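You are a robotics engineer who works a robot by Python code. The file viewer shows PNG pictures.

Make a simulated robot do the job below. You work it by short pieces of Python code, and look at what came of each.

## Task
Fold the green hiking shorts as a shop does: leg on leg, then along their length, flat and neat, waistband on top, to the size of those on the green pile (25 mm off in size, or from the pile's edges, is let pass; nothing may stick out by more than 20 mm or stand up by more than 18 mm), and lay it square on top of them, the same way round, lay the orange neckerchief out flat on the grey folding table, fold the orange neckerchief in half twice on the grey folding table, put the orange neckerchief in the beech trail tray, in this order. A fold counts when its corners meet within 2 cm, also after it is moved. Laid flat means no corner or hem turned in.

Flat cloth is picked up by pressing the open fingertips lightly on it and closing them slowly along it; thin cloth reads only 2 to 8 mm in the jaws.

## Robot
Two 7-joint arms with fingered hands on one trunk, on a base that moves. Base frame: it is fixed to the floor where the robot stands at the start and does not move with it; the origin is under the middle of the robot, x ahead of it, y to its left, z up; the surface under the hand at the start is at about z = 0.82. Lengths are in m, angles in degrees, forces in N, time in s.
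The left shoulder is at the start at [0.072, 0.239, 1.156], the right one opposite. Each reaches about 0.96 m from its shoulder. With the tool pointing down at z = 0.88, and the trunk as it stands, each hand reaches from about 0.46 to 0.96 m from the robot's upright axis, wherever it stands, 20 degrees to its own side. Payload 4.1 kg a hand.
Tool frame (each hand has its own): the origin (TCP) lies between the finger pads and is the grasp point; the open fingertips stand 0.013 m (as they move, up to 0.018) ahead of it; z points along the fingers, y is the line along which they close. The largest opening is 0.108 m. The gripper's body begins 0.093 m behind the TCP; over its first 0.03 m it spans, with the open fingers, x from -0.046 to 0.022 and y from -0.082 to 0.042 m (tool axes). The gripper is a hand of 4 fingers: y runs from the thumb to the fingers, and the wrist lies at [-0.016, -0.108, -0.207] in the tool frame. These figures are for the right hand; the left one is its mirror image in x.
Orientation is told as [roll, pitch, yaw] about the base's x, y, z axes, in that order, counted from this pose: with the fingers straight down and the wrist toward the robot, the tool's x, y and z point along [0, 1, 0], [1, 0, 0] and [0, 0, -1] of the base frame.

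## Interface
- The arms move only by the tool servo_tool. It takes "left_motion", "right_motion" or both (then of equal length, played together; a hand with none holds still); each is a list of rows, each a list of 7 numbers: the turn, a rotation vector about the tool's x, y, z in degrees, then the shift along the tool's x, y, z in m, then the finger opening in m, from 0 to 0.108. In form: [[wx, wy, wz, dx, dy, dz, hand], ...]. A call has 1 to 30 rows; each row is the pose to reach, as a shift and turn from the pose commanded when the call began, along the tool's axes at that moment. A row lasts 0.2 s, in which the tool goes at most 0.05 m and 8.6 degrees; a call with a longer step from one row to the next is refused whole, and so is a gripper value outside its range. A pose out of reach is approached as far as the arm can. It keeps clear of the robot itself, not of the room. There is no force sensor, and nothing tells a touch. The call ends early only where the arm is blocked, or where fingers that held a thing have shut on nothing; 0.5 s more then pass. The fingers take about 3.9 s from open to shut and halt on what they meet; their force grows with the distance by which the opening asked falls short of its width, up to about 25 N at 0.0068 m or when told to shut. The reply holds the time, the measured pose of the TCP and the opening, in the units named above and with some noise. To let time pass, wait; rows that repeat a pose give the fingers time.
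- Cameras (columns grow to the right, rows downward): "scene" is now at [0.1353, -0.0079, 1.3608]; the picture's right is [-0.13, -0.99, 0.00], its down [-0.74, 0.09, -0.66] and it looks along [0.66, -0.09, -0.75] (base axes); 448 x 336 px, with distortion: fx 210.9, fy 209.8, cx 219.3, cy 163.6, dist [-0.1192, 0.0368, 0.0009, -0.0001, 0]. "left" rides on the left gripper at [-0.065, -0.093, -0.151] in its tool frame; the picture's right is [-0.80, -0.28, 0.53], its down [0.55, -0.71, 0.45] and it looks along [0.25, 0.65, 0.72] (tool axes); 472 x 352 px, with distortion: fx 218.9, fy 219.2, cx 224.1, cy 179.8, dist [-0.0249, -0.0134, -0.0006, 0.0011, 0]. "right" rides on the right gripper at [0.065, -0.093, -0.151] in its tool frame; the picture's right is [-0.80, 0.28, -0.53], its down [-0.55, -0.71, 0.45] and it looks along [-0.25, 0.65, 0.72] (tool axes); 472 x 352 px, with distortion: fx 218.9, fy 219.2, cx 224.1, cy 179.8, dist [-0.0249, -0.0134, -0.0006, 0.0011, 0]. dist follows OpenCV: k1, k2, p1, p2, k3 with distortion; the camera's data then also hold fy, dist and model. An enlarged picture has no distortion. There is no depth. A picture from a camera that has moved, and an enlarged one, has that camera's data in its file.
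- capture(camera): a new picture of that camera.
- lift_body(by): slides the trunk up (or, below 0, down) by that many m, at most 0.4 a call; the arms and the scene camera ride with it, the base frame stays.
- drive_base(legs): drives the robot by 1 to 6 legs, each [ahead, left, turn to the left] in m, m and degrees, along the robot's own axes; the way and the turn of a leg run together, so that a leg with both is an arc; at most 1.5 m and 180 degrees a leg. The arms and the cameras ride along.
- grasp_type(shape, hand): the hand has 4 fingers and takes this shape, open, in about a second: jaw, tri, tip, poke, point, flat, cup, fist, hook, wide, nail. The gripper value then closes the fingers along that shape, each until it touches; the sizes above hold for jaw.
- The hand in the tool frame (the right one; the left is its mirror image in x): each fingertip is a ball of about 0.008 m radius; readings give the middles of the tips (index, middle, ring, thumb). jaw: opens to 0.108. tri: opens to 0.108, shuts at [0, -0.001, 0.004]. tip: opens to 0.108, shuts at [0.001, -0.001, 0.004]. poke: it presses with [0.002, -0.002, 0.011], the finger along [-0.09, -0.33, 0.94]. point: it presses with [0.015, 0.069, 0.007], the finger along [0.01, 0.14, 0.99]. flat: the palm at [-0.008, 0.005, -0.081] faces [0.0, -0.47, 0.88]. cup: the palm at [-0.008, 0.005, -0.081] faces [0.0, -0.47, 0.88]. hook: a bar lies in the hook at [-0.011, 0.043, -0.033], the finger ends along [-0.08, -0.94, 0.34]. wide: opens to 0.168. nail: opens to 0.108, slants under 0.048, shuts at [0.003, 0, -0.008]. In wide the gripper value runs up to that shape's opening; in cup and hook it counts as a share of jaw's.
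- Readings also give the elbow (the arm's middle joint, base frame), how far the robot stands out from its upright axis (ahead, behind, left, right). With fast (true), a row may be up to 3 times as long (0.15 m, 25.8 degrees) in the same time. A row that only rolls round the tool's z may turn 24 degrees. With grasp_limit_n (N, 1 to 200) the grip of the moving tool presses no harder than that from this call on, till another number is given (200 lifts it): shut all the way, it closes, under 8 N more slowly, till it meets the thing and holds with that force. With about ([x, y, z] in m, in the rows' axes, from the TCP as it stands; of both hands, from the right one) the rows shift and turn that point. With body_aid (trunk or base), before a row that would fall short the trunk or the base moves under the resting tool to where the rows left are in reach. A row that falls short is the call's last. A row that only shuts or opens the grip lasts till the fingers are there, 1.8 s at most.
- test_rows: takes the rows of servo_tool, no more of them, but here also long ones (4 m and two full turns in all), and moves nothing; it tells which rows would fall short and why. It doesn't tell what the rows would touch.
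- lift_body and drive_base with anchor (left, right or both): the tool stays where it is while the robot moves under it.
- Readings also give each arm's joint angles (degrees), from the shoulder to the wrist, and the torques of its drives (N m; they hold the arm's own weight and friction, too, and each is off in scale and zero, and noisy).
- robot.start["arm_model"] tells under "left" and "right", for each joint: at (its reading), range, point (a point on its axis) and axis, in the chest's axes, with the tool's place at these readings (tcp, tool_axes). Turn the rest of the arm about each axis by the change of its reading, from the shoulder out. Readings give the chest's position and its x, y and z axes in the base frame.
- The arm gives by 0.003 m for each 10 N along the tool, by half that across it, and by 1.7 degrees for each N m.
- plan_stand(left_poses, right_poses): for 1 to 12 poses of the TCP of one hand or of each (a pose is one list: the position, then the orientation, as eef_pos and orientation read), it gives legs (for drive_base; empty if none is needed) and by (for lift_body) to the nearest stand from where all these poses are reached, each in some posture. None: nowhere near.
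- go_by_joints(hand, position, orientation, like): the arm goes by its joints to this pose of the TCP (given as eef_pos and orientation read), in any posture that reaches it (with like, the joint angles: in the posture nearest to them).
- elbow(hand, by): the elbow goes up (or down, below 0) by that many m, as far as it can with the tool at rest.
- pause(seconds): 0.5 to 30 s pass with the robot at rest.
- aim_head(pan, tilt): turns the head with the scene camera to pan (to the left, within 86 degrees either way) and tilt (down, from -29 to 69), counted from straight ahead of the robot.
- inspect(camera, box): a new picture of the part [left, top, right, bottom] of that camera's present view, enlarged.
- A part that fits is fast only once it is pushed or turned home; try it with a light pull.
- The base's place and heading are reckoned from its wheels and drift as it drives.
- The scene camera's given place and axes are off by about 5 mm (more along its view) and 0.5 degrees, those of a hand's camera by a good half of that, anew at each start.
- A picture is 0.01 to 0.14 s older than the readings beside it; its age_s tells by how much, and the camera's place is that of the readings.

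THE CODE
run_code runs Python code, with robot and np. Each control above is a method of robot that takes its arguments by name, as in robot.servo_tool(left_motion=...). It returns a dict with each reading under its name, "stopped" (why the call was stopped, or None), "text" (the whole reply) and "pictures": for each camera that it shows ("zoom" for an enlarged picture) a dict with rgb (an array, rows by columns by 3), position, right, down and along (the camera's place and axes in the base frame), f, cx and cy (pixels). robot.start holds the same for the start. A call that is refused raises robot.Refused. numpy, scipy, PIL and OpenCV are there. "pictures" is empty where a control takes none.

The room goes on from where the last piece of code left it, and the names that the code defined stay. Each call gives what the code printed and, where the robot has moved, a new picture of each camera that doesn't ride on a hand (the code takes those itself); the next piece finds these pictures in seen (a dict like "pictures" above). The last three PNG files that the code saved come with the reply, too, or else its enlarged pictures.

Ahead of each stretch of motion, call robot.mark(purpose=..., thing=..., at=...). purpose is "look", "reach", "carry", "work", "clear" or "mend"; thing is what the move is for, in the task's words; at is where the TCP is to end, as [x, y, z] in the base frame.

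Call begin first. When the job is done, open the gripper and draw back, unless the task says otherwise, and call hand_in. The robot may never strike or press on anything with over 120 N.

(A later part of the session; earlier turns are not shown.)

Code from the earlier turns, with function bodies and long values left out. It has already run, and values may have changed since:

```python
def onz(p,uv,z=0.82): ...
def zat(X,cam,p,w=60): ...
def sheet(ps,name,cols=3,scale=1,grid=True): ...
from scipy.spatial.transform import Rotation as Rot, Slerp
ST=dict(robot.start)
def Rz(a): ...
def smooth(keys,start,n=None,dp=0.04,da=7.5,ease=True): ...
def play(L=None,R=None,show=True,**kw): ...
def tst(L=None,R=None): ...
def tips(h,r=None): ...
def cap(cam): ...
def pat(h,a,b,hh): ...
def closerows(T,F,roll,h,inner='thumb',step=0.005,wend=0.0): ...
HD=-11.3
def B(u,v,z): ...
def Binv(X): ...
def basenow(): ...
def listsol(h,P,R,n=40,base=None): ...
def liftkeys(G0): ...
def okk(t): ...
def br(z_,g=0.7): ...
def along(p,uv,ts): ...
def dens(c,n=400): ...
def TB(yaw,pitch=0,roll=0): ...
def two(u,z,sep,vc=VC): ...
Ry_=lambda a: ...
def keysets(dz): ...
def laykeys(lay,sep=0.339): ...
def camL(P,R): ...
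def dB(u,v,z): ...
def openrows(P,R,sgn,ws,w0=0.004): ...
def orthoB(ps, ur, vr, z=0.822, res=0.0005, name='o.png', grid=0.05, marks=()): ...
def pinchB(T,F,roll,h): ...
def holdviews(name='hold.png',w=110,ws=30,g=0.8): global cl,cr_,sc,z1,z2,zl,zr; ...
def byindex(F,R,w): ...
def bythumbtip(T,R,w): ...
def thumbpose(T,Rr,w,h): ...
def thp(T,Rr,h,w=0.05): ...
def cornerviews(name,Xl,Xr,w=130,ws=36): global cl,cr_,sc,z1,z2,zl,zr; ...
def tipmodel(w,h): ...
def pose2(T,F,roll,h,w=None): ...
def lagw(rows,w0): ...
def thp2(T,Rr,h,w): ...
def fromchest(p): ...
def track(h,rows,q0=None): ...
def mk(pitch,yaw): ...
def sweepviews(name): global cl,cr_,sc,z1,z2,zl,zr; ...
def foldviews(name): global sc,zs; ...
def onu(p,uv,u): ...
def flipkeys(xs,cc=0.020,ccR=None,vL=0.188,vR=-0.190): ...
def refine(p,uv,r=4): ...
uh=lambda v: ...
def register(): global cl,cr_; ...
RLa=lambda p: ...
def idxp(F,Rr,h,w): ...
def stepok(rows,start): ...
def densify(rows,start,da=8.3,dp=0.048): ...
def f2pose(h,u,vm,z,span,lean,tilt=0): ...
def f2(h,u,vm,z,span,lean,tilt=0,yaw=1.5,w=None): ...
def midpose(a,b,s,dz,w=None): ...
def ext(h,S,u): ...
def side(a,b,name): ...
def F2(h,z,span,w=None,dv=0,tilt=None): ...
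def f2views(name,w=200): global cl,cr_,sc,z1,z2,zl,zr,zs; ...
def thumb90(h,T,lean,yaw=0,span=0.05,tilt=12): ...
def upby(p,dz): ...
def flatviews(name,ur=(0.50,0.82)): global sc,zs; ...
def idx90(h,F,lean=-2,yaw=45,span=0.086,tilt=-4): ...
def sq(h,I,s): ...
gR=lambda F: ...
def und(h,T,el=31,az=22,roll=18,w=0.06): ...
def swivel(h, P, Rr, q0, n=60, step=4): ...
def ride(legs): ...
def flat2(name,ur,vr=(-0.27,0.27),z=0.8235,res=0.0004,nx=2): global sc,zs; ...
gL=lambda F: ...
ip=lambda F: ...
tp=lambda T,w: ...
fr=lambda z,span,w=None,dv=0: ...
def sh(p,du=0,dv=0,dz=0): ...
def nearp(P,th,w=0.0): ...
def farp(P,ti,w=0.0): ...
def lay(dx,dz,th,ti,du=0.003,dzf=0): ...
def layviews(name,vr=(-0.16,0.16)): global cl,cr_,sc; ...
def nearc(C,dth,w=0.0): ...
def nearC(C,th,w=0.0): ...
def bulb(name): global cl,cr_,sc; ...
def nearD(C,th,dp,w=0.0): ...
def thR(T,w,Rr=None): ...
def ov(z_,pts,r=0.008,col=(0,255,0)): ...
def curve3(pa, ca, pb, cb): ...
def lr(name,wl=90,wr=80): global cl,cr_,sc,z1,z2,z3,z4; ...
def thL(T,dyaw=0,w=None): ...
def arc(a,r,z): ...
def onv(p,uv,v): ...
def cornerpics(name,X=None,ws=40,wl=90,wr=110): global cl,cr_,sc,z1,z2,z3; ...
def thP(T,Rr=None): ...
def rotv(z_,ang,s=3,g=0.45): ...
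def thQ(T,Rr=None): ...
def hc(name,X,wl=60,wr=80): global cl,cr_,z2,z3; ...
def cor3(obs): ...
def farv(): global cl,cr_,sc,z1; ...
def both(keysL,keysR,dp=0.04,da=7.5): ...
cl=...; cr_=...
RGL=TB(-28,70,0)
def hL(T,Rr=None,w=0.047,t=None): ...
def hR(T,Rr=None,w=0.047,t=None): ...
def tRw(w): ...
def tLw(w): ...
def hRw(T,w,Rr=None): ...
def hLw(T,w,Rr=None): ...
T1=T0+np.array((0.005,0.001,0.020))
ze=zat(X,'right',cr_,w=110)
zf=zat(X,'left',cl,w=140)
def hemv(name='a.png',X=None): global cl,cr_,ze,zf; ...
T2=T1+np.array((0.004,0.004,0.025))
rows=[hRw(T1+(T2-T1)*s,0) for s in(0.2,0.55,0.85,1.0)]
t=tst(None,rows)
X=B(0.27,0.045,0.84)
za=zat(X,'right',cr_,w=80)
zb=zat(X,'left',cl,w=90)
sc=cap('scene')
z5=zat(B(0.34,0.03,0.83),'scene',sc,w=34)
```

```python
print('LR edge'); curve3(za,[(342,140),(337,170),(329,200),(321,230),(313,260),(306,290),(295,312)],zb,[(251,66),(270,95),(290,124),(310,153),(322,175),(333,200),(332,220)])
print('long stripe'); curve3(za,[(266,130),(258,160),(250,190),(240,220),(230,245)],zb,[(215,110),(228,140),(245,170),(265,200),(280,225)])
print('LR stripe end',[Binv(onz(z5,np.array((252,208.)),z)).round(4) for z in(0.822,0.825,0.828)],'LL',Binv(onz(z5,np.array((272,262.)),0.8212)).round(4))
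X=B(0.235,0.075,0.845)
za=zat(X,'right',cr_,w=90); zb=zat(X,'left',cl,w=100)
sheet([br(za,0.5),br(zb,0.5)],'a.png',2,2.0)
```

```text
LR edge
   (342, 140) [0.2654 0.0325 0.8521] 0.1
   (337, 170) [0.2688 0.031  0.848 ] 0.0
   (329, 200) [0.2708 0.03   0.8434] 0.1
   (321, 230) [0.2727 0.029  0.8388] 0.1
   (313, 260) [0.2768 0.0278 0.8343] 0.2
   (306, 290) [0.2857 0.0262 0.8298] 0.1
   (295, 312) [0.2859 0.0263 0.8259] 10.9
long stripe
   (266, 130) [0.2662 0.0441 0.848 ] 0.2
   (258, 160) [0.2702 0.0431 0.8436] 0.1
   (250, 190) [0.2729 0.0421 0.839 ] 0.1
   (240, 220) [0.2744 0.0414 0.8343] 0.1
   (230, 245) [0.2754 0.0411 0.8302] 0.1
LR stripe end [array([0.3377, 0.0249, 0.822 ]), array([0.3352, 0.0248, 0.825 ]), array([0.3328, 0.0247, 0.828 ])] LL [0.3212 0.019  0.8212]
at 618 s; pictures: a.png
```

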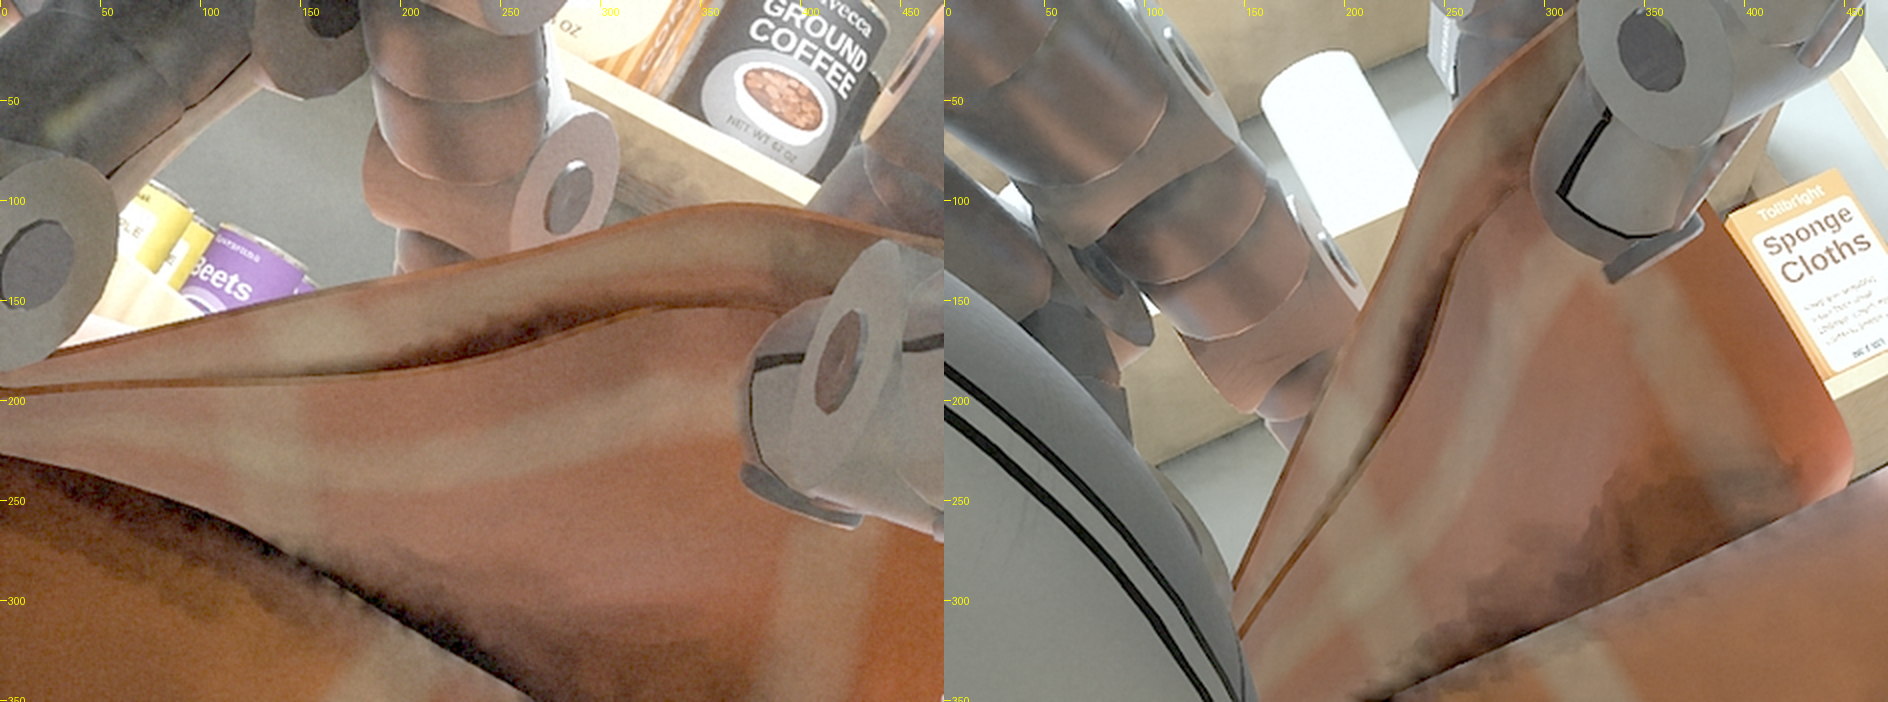

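```python
print('LR'); curve3(za,[(20,193),(60,192),(100,190),(140,189),(180,187),(220,181),(260,171),(300,160),(340,154),(380,154)],zb,[(148,318),(170,288),(195,255),(215,225),(232,192),(245,160),(256,130),(270,110),(292,92)])
print('TR'); curve3(za,[(40,173),(80,163),(120,154),(160,144),(200,136),(240,127),(280,117),(320,106),(360,102),(400,106)],zb,[(143,292),(165,243),(185,198),(205,160),(225,120),(240,80),(260,55),(290,28),(315,8)])
for h in('left','right'): print(h,[Binv(x).round(4) for x in tips(h)])
```

```text
LR
   (20, 193) [0.1736 0.0833 0.8287] 5.2
   (60, 192) [0.1794 0.0816 0.8306] 1.4
   (100, 190) [0.2519 0.0982 0.834 ] 0.1
   (140, 189) [0.2521 0.0924 0.8372] 0.1
   (180, 187) [0.2173 0.079  0.8388] 0.1
   (220, 181) [0.2769 0.086  0.8463] 0.1
   (260, 171) [0.2303 0.0725 0.847 ] 0.0
   (300, 160) [0.2338 0.0684 0.8517] 0.6
   (340, 154) [0.2481 0.065  0.8574] 0.9
   (380, 154) [0.2494 0.0591 0.8607] 0.1
TR
   (40, 173) [0.2155 0.0965 0.8315] 0.1
   (80, 163) [0.2154 0.0924 0.8352] 0.1
   (120, 154) [0.2169 0.0887 0.8388] 0.2
   (160, 144) [0.2064 0.0819 0.8418] 0.1
   (200, 136) [0.2078 0.0782 0.8452] 0.1
   (240, 127) [0.2124 0.075  0.8493] 0.1
   (280, 117) [0.2132 0.071  0.8532] 0.0
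   (320, 106) [0.226  0.0687 0.8593] 4.1
   (360, 102) [0.2394 0.0653 0.8651] 2.9
   (400, 106) [0.272  0.0619 0.8741] 0.0
left [array([0.2561, 0.0799, 0.8484]), array([0.2043, 0.1186, 0.8337]), array([0.2046, 0.1385, 0.835 ]), array([0.2381, 0.0933, 0.7898])]
right [array([0.2445, 0.0514, 0.8708]), array([0.1888, 0.0177, 0.8886]), array([ 0.1881, -0.0021,  0.8889]), array([0.2406, 0.0483, 0.8564])]
at 618 s; pictures: none, as the robot has not moved
```

```python
rows=[hL(p) for p in((0.234,0.095,0.797),(0.235,0.094,0.808),(0.241,0.092,0.8155),(0.247,0.090,0.819),(0.249,0.090,0.825),(0.249,0.090,0.833))]
t=tst(rows,None); print(t)
if okk(t):
    play(rows,None)
    for h in('left','right'): print(h,[Binv(tips(h)[i]).round(4) for i in(0,3)])
    hemv(X=B(0.24,0.078,0.835)); flat2('o1.png',(0.18,0.52),vr=(-0.08,0.26),z=0.822,res=0.00035,nx=1)
```

```text
every row is in reach
t 619.4 stopped None base [-0.208, 0.3543, -11.7] chest [-0.2036, 0.3579, 1.1612]
  left [0.3262, 0.3338, 0.8633] [0.2, -69.7, -39.3] w 0.0446 q [35.3, 52.7, -87.0, 109.1, -85.5, -65.6, 132.9]
  right [0.305, 0.3007, 0.8684] [-0.2, -69.9, 10.7] w 0.0 q [51.1, 29.5, -105.8, 105.6, -66.9, -90.3, 117.3]
  err left [ 0.0014  0.0007 -0.0005] [0.2 0.2 0.2]
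["left joints allow a turn about the tool's z of: [290.0, -70.0]"]
left [array([0.2674, 0.0771, 0.8915]), array([0.2493, 0.0906, 0.8329])]
right [array([0.2443, 0.051 , 0.871 ]), array([0.2404, 0.0479, 0.8566])]
at 619 s; pictures: scene, a.png, o1.png
```

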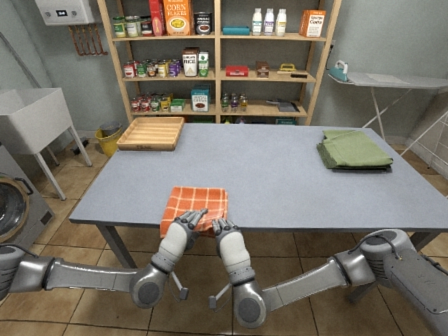

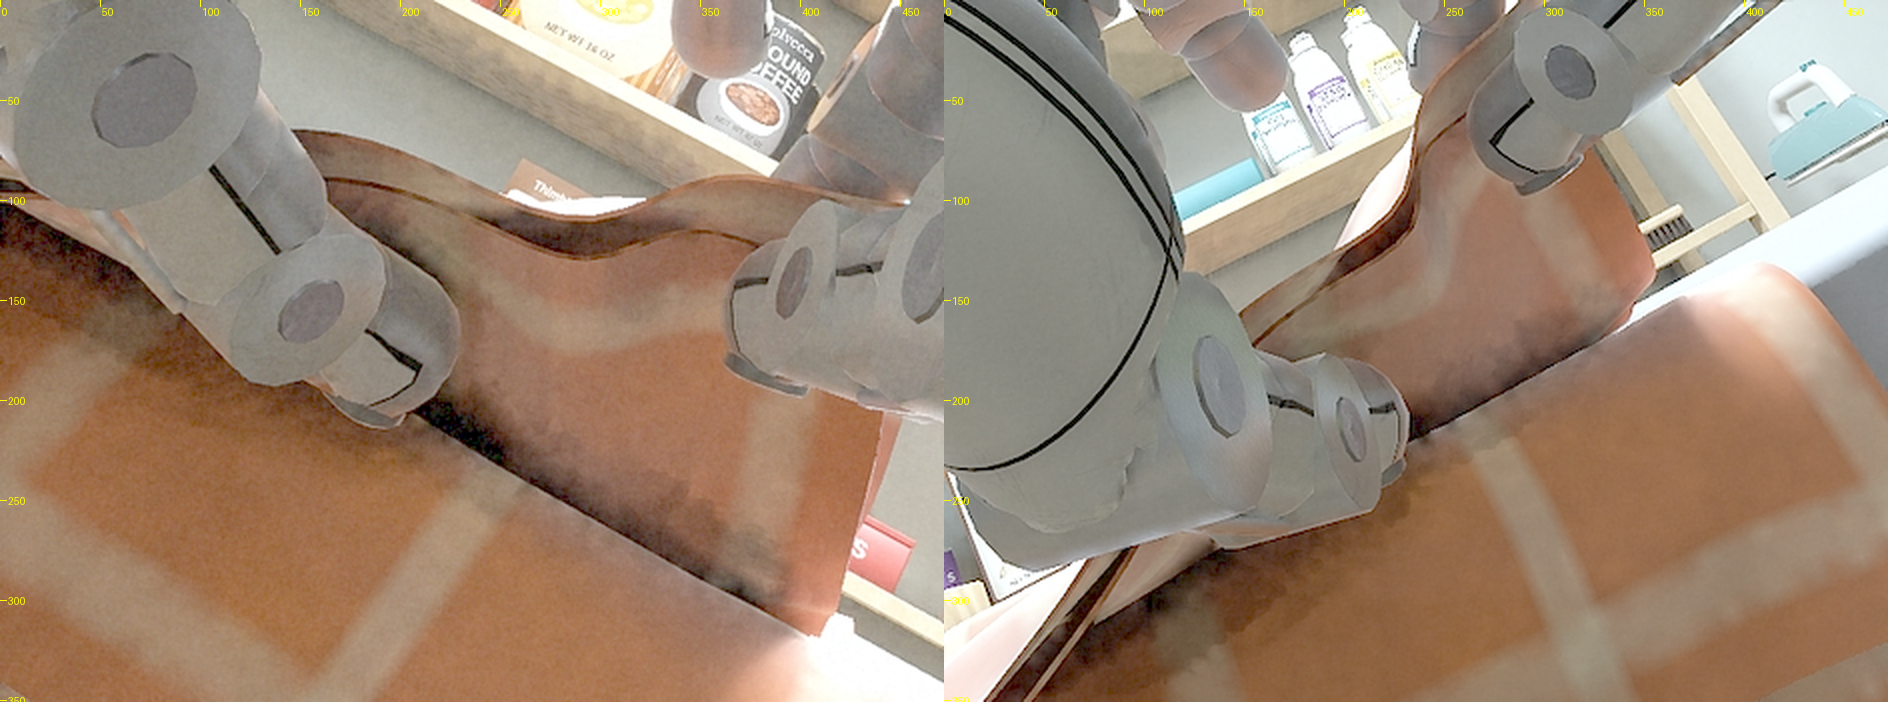

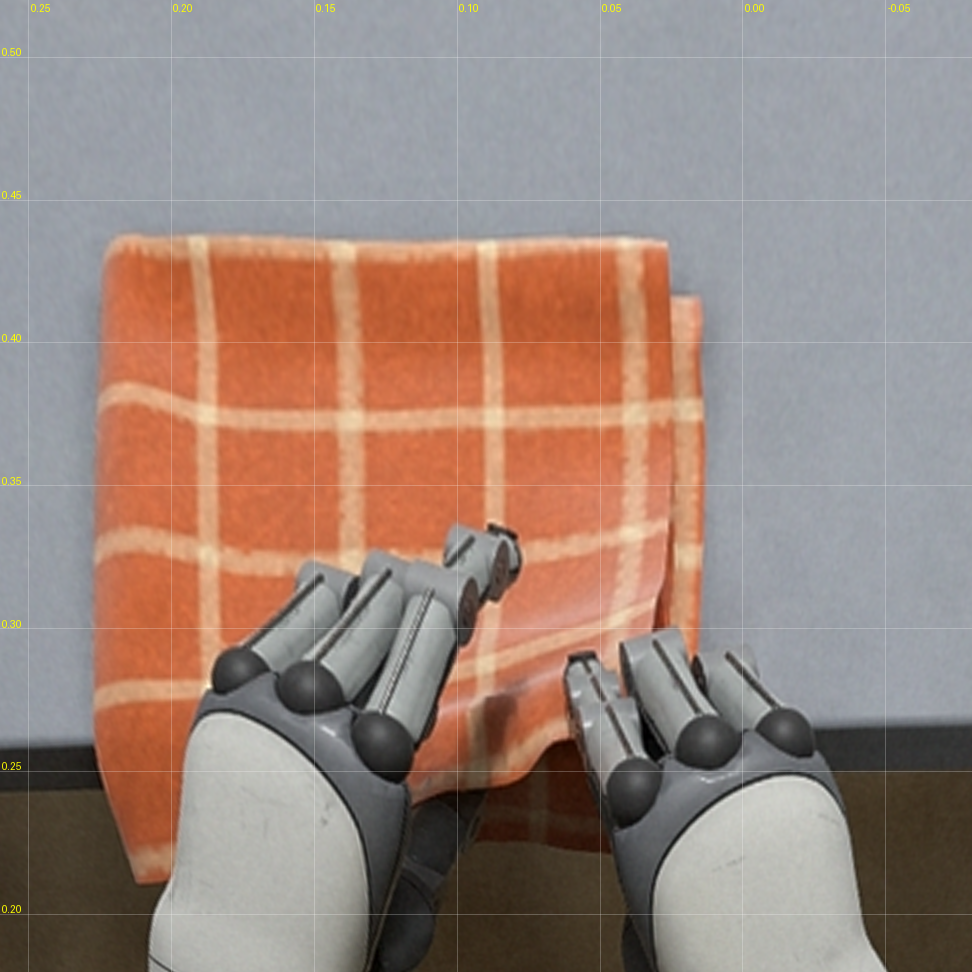

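```python
Tq=T2+np.array([0,0,-0.003])
rowsR=[hRw(Tq,0.0055),hRw(Tq,0.011),hRw(Tq+(-0.001,-0.001,-0.002),0.0165),hRw((0.2365,0.045,0.849),0.022),hRw((0.231,0.042,0.837),0.0275),hRw((0.226,0.040,0.823),0.033),hRw((0.222,0.039,0.809),0.0385),hRw((0.220,0.039,0.800),0.044),hRw((0.220,0.039,0.798),0.047)]
t=tst(None,rowsR); print(t)
if okk(t):
    play(None,rowsR)
    for h in('left','right'): print(h,[Binv(tips(h)[i]).round(4) for i in(0,3)])
    hemv(X=B(0.24,0.065,0.825)); flat2('o1.png',(0.18,0.52),vr=(-0.08,0.26),z=0.822,res=0.00035,nx=1)
```

```text
every row is in reach
t 622.2 stopped None base [-0.208, 0.3543, -11.7] chest [-0.2037, 0.3579, 1.1611]
  left [0.3262, 0.3337, 0.8631] [0.2, -69.8, -39.3] w 0.0446 q [35.3, 52.7, -87.0, 109.0, -85.6, -65.6, 133.0]
  right [0.2909, 0.3018, 0.8274] [-0.2, -69.9, 10.7] w 0.0459 q [47.8, 27.7, -107.9, 100.3, -70.0, -91.2, 120.5]
  err right [-0.0007  0.0005 -0.0013] [-0.1  0.1 -0.2]
["right joints allow a turn about the tool's z of: [130.0, -170.0]"]
left [array([0.2673, 0.0771, 0.8913]), array([0.2494, 0.0905, 0.8327])]
right [array([0.2397, 0.0511, 0.8552]), array([0.2206, 0.0402, 0.7974])]
at 622 s; pictures: scene, a.png, o1.png
```

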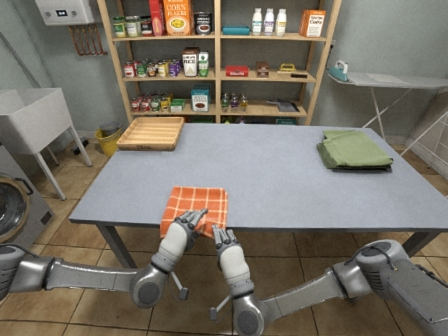

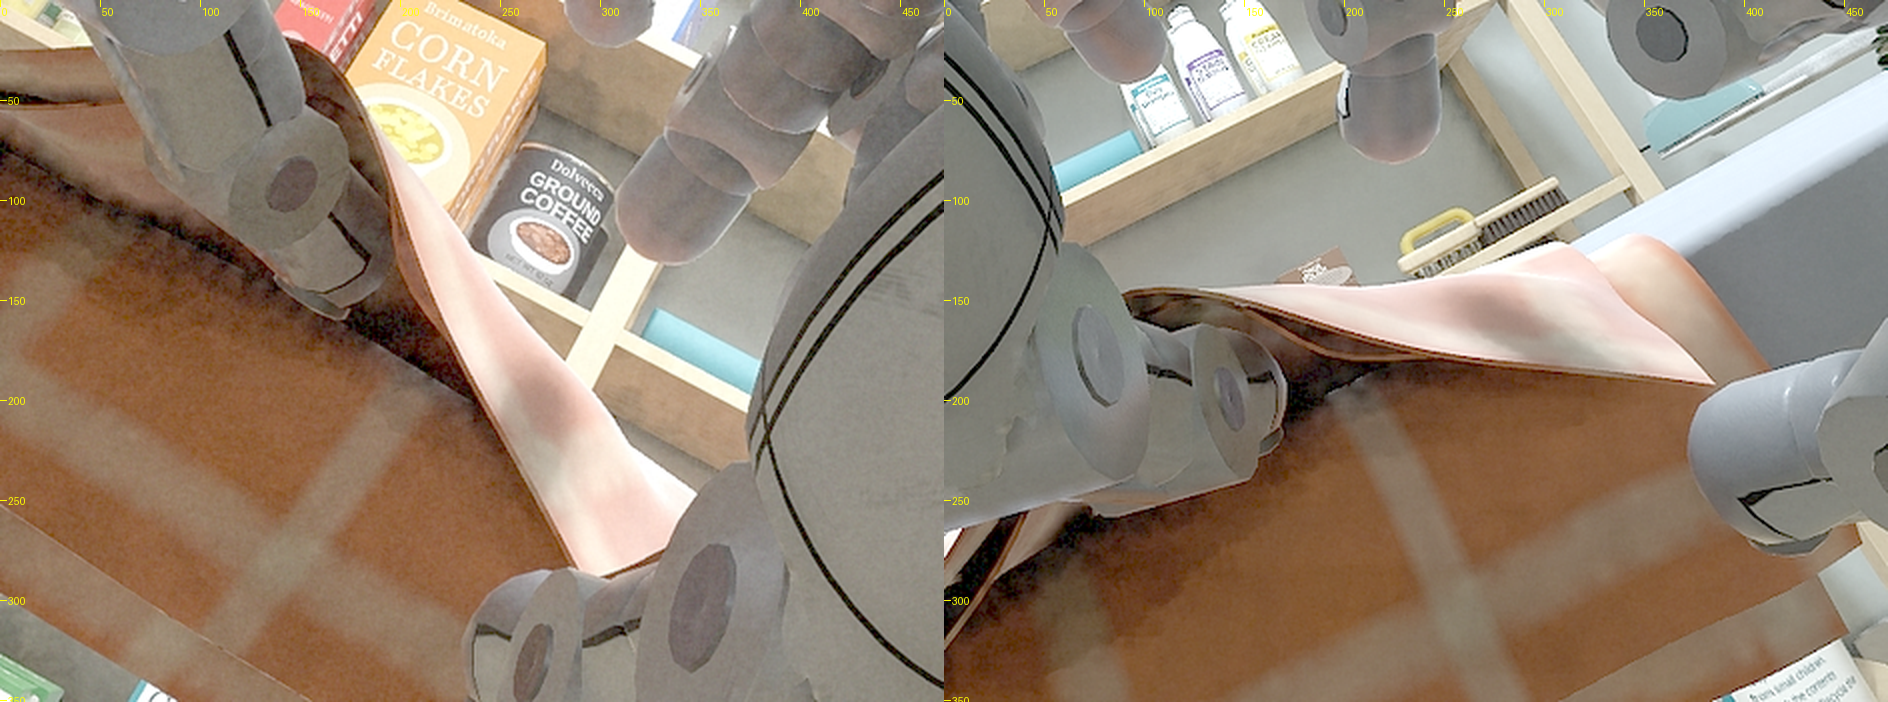

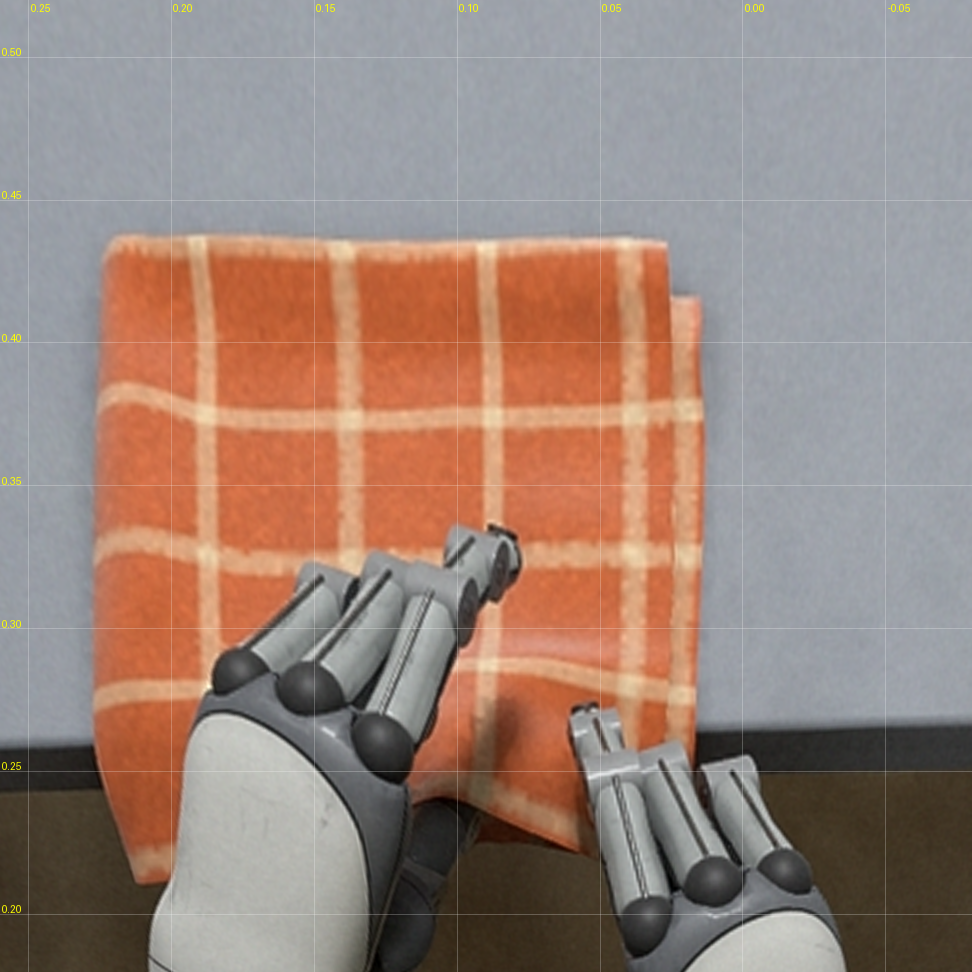

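```python
U0=np.array((0.2485,0.090,0.8345))
rowsL=[hLw(U0,w) for w in np.linspace(0.0405,0,9)]+[hLw(U0,0)]*2
RGL2=Rot.from_rotvec(Rz(HD)@np.array([1.,0,0])*np.radians(-14)).as_matrix()@RGL
U1=U0+np.array((0.008,0.006,0.027))
rowsL+=smooth([hLw(U1,0,RGL2)],rowsL[-1],n=4)
print((Rz(-HD)@RGL2).round(2))
t=tst(rowsL,None); print(t)
if okk(t):
    play(rowsL,None,grasp_limit_n=15)
    for h in('left','right'): print(h,[Binv(tips(h)[i]).round(4) for i in(0,3)])
    hemv(X=B(0.24,0.065,0.83)); flat2('o1.png',(0.18,0.52),vr=(-0.08,0.26),z=0.822,res=0.00035,nx=1)
```

```text
[[ 0.47  0.3   0.83]
 [ 0.86  0.07 -0.51]
 [-0.21  0.95 -0.23]]
every row is in reach
t 625.7 stopped None base [-0.208, 0.3543, -11.7] chest [-0.2036, 0.3579, 1.1609]
  left [0.3315, 0.3481, 0.8686] [-43.3, -72.0, 1.8] w 0.0 q [33.3, 51.5, -85.7, 104.8, -90.1, -72.2, 148.8]
  right [0.291, 0.3018, 0.8274] [-0.2, -69.9, 10.7] w 0.0459 q [47.8, 27.7, -107.9, 100.3, -70.0, -91.2, 120.4]
  err left [ 0.0019  0.0002 -0.0011] [ 0.1 -0.1 -0. ]
["left joints allow a turn about the tool's z of: [290.0, -170.0]"]
left [array([0.2616, 0.0951, 0.8729]), array([0.2586, 0.0951, 0.8601])]
right [array([0.2398, 0.0511, 0.8552]), array([0.2207, 0.0402, 0.7974])]
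at 626 s; pictures: scene, a.png, o1.png
```

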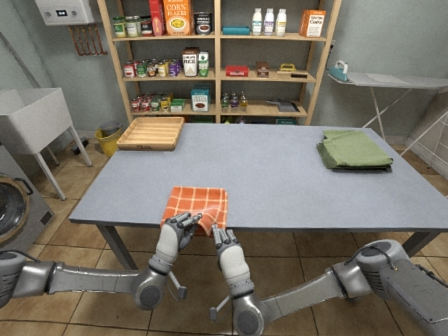

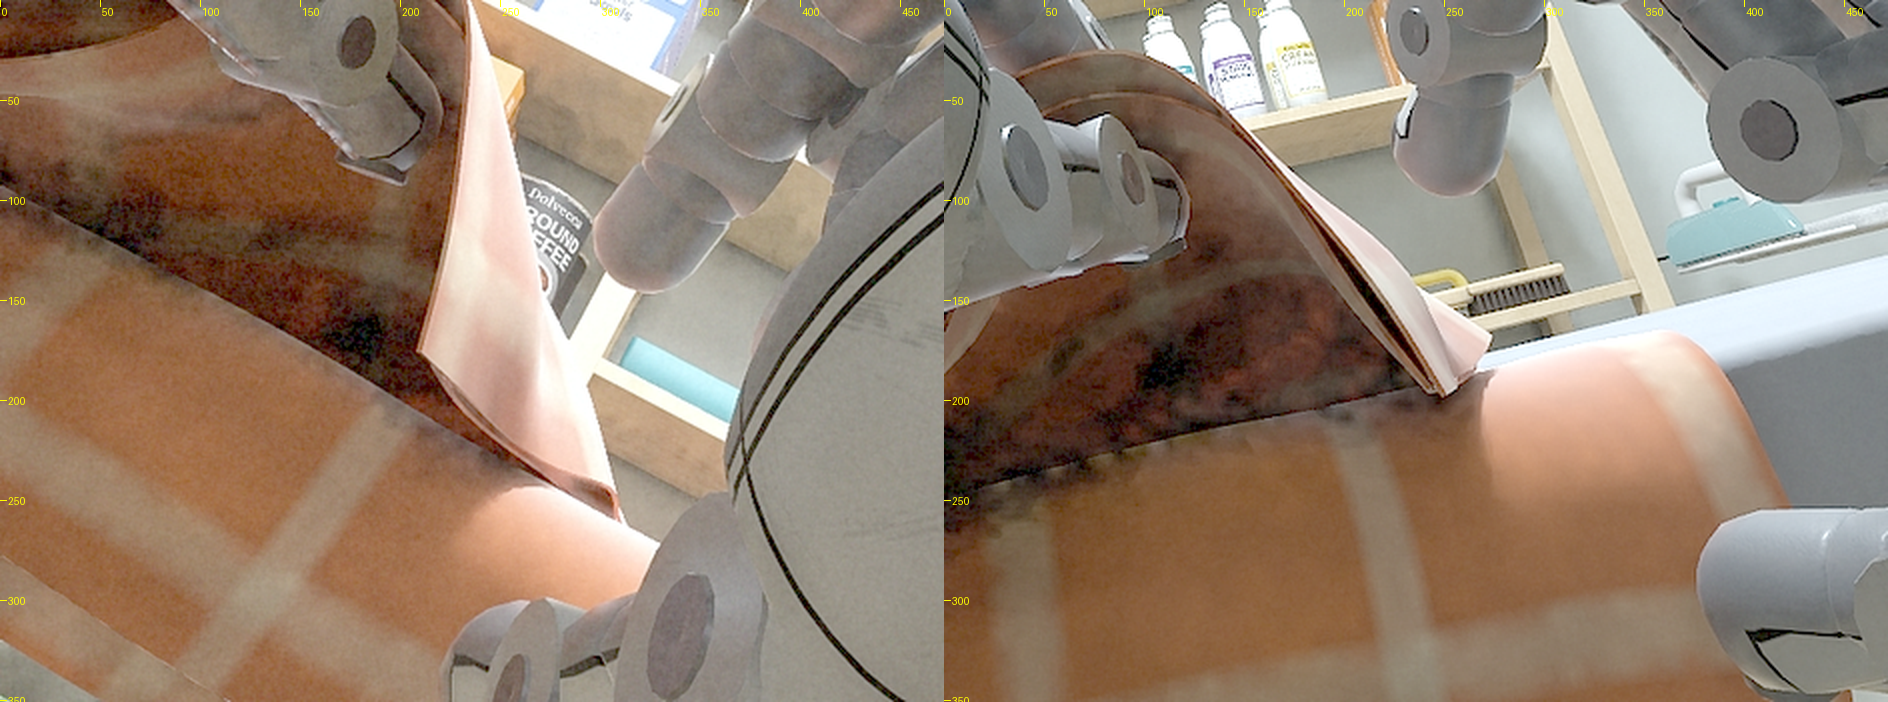

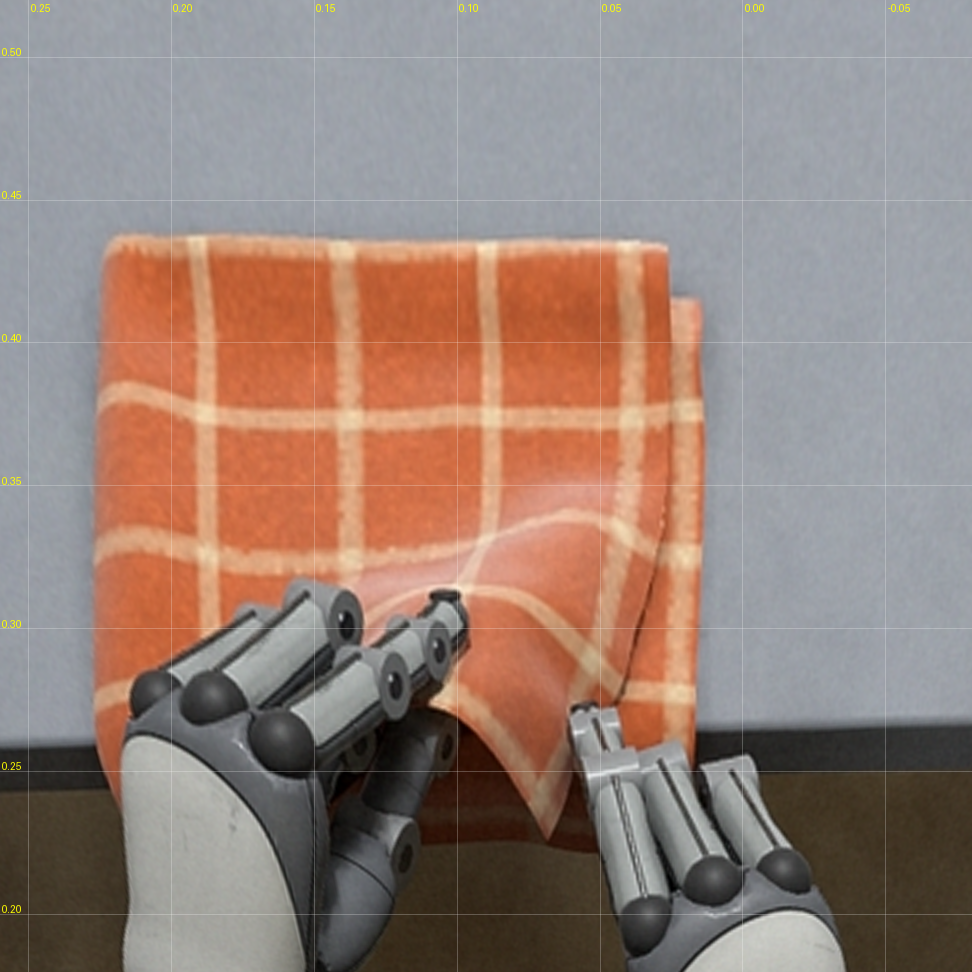

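```python
rowsR=[hR(p) for p in((0.228,0.036,0.8065),(0.240,0.036,0.809),(0.249,0.037,0.8085),(0.253,0.037,0.808),(0.256,0.037,0.808))]
t=tst(None,rowsR); print(t)
if okk(t):
    play(None,rowsR)
    for h in('left','right'): print(h,[Binv(tips(h)[i]).round(4) for i in(0,3)],ST[h+'_fingertips'][3])
    hemv(X=B(0.245,0.055,0.815)); flat2('o1.png',(0.18,0.52),vr=(-0.08,0.26),z=0.822,res=0.00035,nx=1)
```

```text
every row is in reach
t 627.6 stopped None base [-0.208, 0.3543, -11.7] chest [-0.2036, 0.3579, 1.1605]
  left [0.3314, 0.3482, 0.8686] [-43.1, -72.0, 1.6] w 0.0 q [33.3, 51.6, -85.7, 104.9, -90.0, -72.2, 148.7]
  right [0.3251, 0.2925, 0.8374] [-0.2, -69.9, 10.7] w 0.0462 q [50.6, 29.1, -106.2, 98.9, -67.4, -88.3, 123.1]
  err right [-0.0014  0.0002 -0.0013] [-0.1  0.1 -0.2]
["right joints allow a turn about the tool's z of: [130.0, -180.0]"]
left [array([0.2615, 0.0951, 0.8729]), array([0.2585, 0.0951, 0.8601])] [-0.0012, -0.008, 0.0051]
right [array([0.2751, 0.0487, 0.8652]), array([0.256 , 0.0378, 0.8074])] [-0.003, -0.0308, 0.0031]
at 628 s; pictures: scene, a.png, o1.png
```

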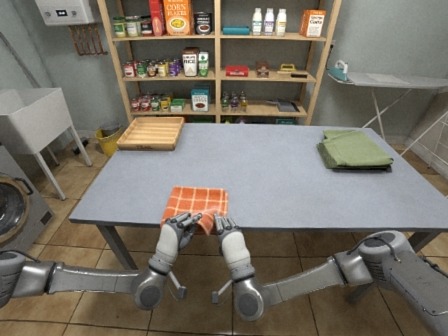

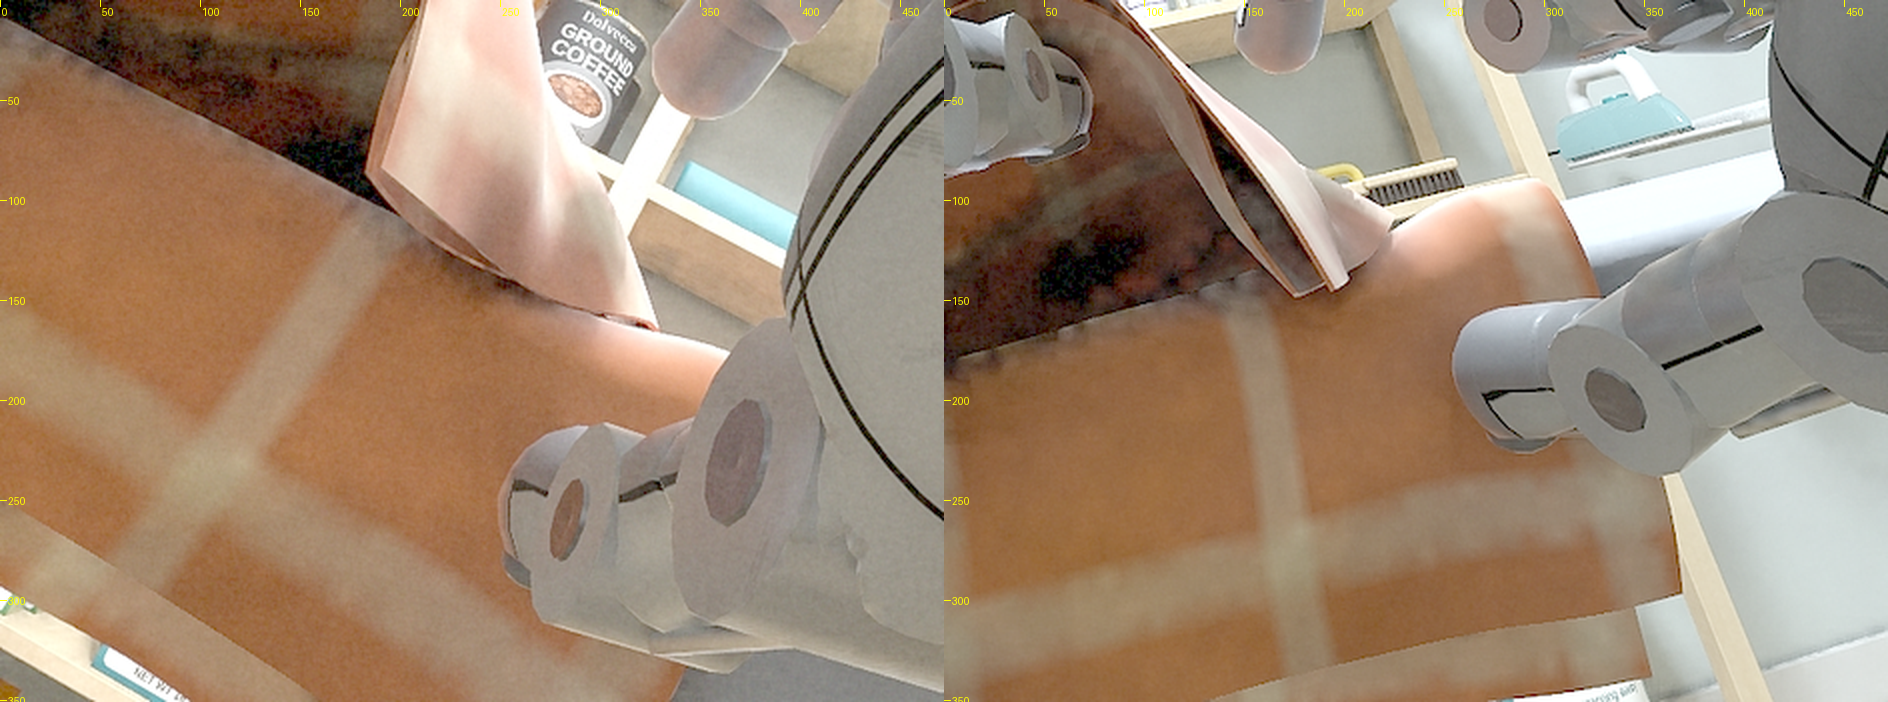

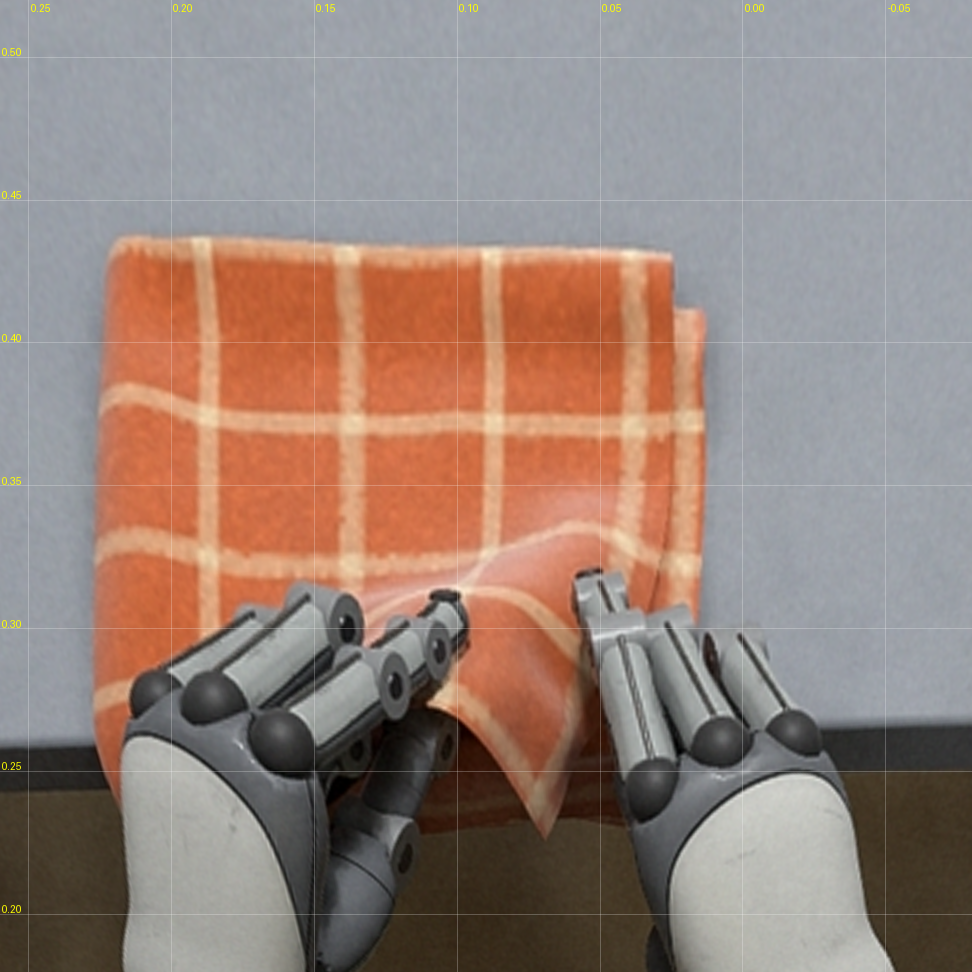

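```python
U2=U1+np.array((-0.011,0.002,0.0))
rowsL=[hLw(U1+(U2-U1)*s,0,RGL2) for s in(0.0,0.2,0.5,0.8,1.0)]
rowsR=[hR((0.257,0.037,0.808))]*5
t=tst(rowsL,rowsR); print(t)
if okk(t):
    play(rowsL,rowsR)
    for h in('left','right'): print(h,[Binv(tips(h)[i]).round(4) for i in(0,3)],ST[h+'_fingertips'][3])
    hemv(X=B(0.245,0.055,0.815)); flat2('o1.png',(0.18,0.52),vr=(-0.08,0.26),z=0.822,res=0.00035,nx=1)
```

```text
every row is in reach
t 629.2 stopped None base [-0.208, 0.3543, -11.7] chest [-0.204, 0.358, 1.1605]
  left [0.3208, 0.3524, 0.8693] [-43.1, -72.0, 1.6] w 0.0 q [32.4, 52.1, -85.8, 106.3, -90.7, -72.7, 147.9]
  right [0.3255, 0.2923, 0.8377] [-0.1, -69.8, 10.6] w 0.0462 q [50.6, 29.1, -106.1, 98.9, -67.3, -88.1, 123.1]
  err left [ 0.0016  0.0004 -0.0004] [ 0.1 -0.1 -0.1]
  err right [-0.002   0.0002 -0.001 ] [-0.1  0.2 -0.2]
["left joints allow a turn about the tool's z of: [290.0, -170.0]", "right joints allow a turn about the tool's z of: [80.0, -180.0]"]
left [array([0.2503, 0.0972, 0.8736]), array([0.2473, 0.0972, 0.8608])] [-0.0012, -0.008, 0.0051]
right [array([0.2756, 0.0485, 0.8655]), array([0.2569, 0.0387, 0.8058])] [-0.0023, -0.0323, 0.0046]
at 629 s; pictures: scene, a.png, o1.png
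```

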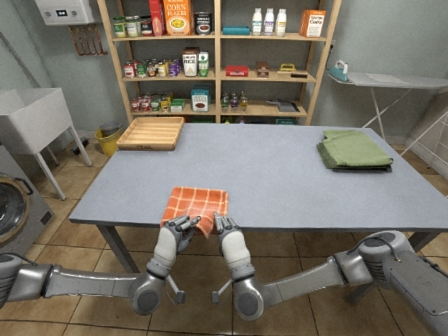

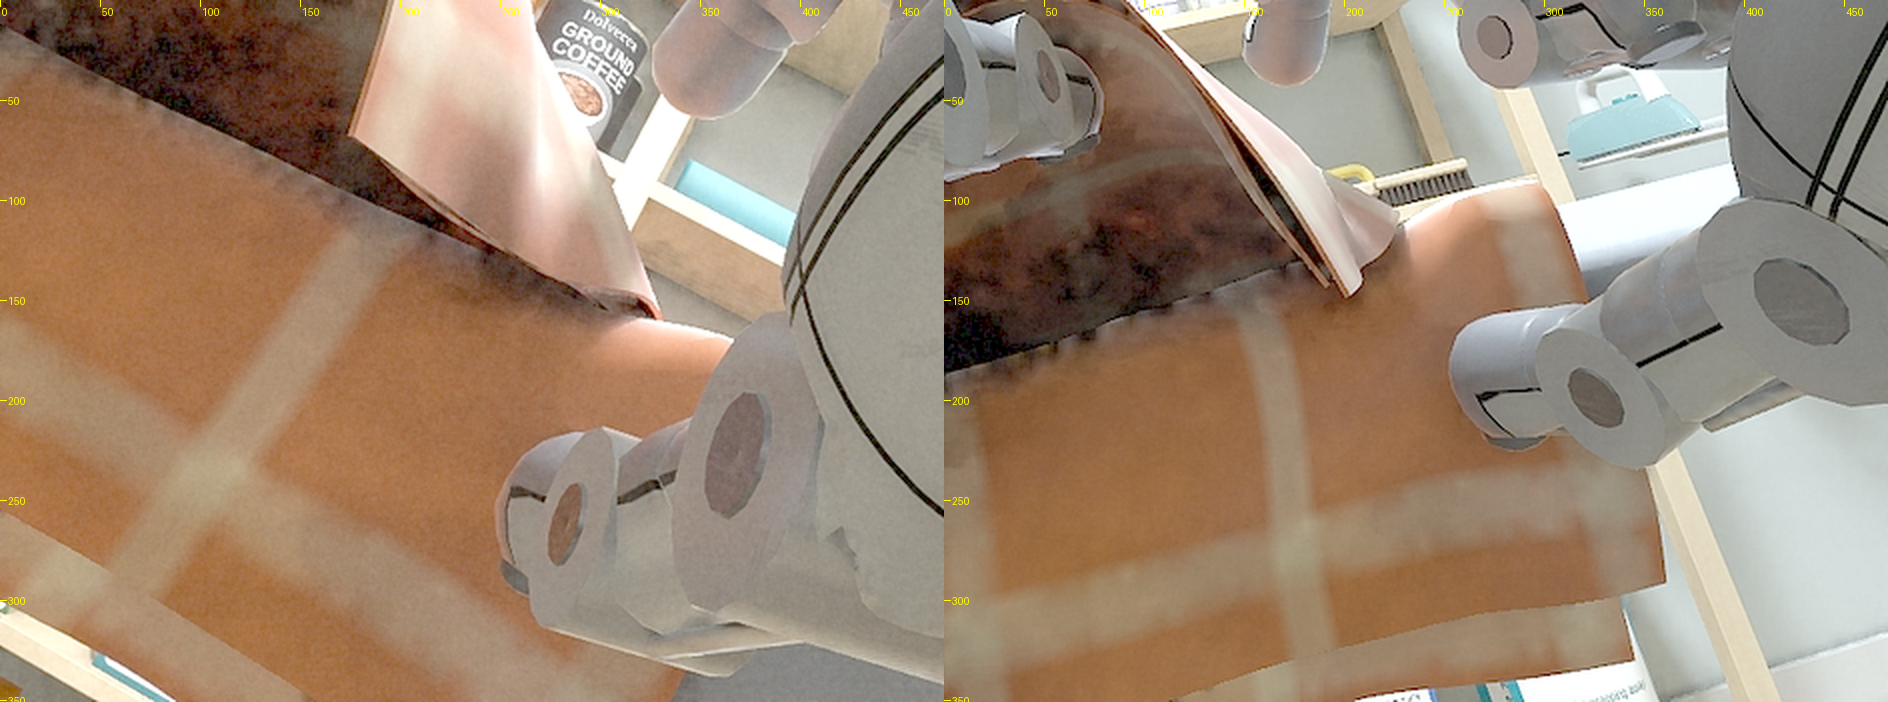

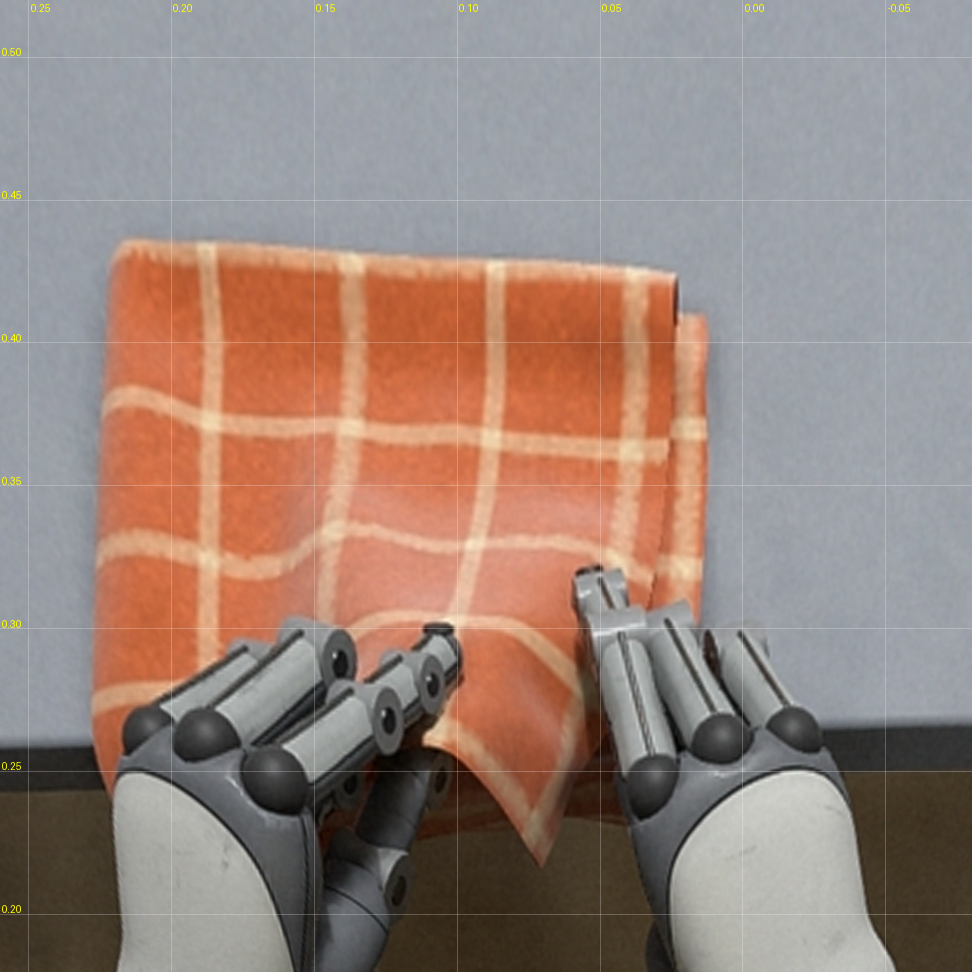

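```python
U3=U2+np.array((-0.007,0.001,0.0))
rowsL=[hLw(U2+(U3-U2)*s,0,RGL2) for s in(0.2,0.5,0.8,1.0)]
t=tst(rowsL,None); print(t)
if okk(t):
    play(rowsL,None)
    for h in('left','right'): print(h,[Binv(tips(h)[i]).round(4) for i in(0,3)],ST[h+'_fingertips'][3])
    hemv(X=B(0.245,0.055,0.815)); flat2('o1.png',(0.18,0.52),vr=(-0.08,0.26),z=0.822,res=0.00035,nx=1)
    z5=zat(B(0.365,0.028,0.828),'scene',sc,w=36); sheet([br(z5,0.6)],'b.png',1,2.6)
```

```text
every row is in reach
t 630.5 stopped None base [-0.208, 0.3543, -11.7] chest [-0.2038, 0.358, 1.1605]
  left [0.3147, 0.3545, 0.8691] [-43.1, -72.0, 1.6] w 0.0 q [31.8, 52.4, -86.0, 107.0, -91.1, -73.0, 147.5]
  right [0.326, 0.2922, 0.8375] [-0.1, -69.8, 10.6] w 0.0482 q [50.6, 29.1, -106.1, 98.9, -67.3, -88.1, 123.2]
  err left [ 0.0022  0.0001 -0.0006] [ 0.1 -0.1 -0.1]
["left joints allow a turn about the tool's z of: [280.0, -170.0]"]
left [array([0.2439, 0.098 , 0.8734]), array([0.2409, 0.098 , 0.8606])] [-0.0012, -0.008, 0.0051]
right [array([0.2761, 0.0485, 0.8653]), array([0.2559, 0.0376, 0.8063])] [-0.0027, -0.0322, 0.0027]
at 630 s; pictures: scene, a.png, o1.png, b.png
```

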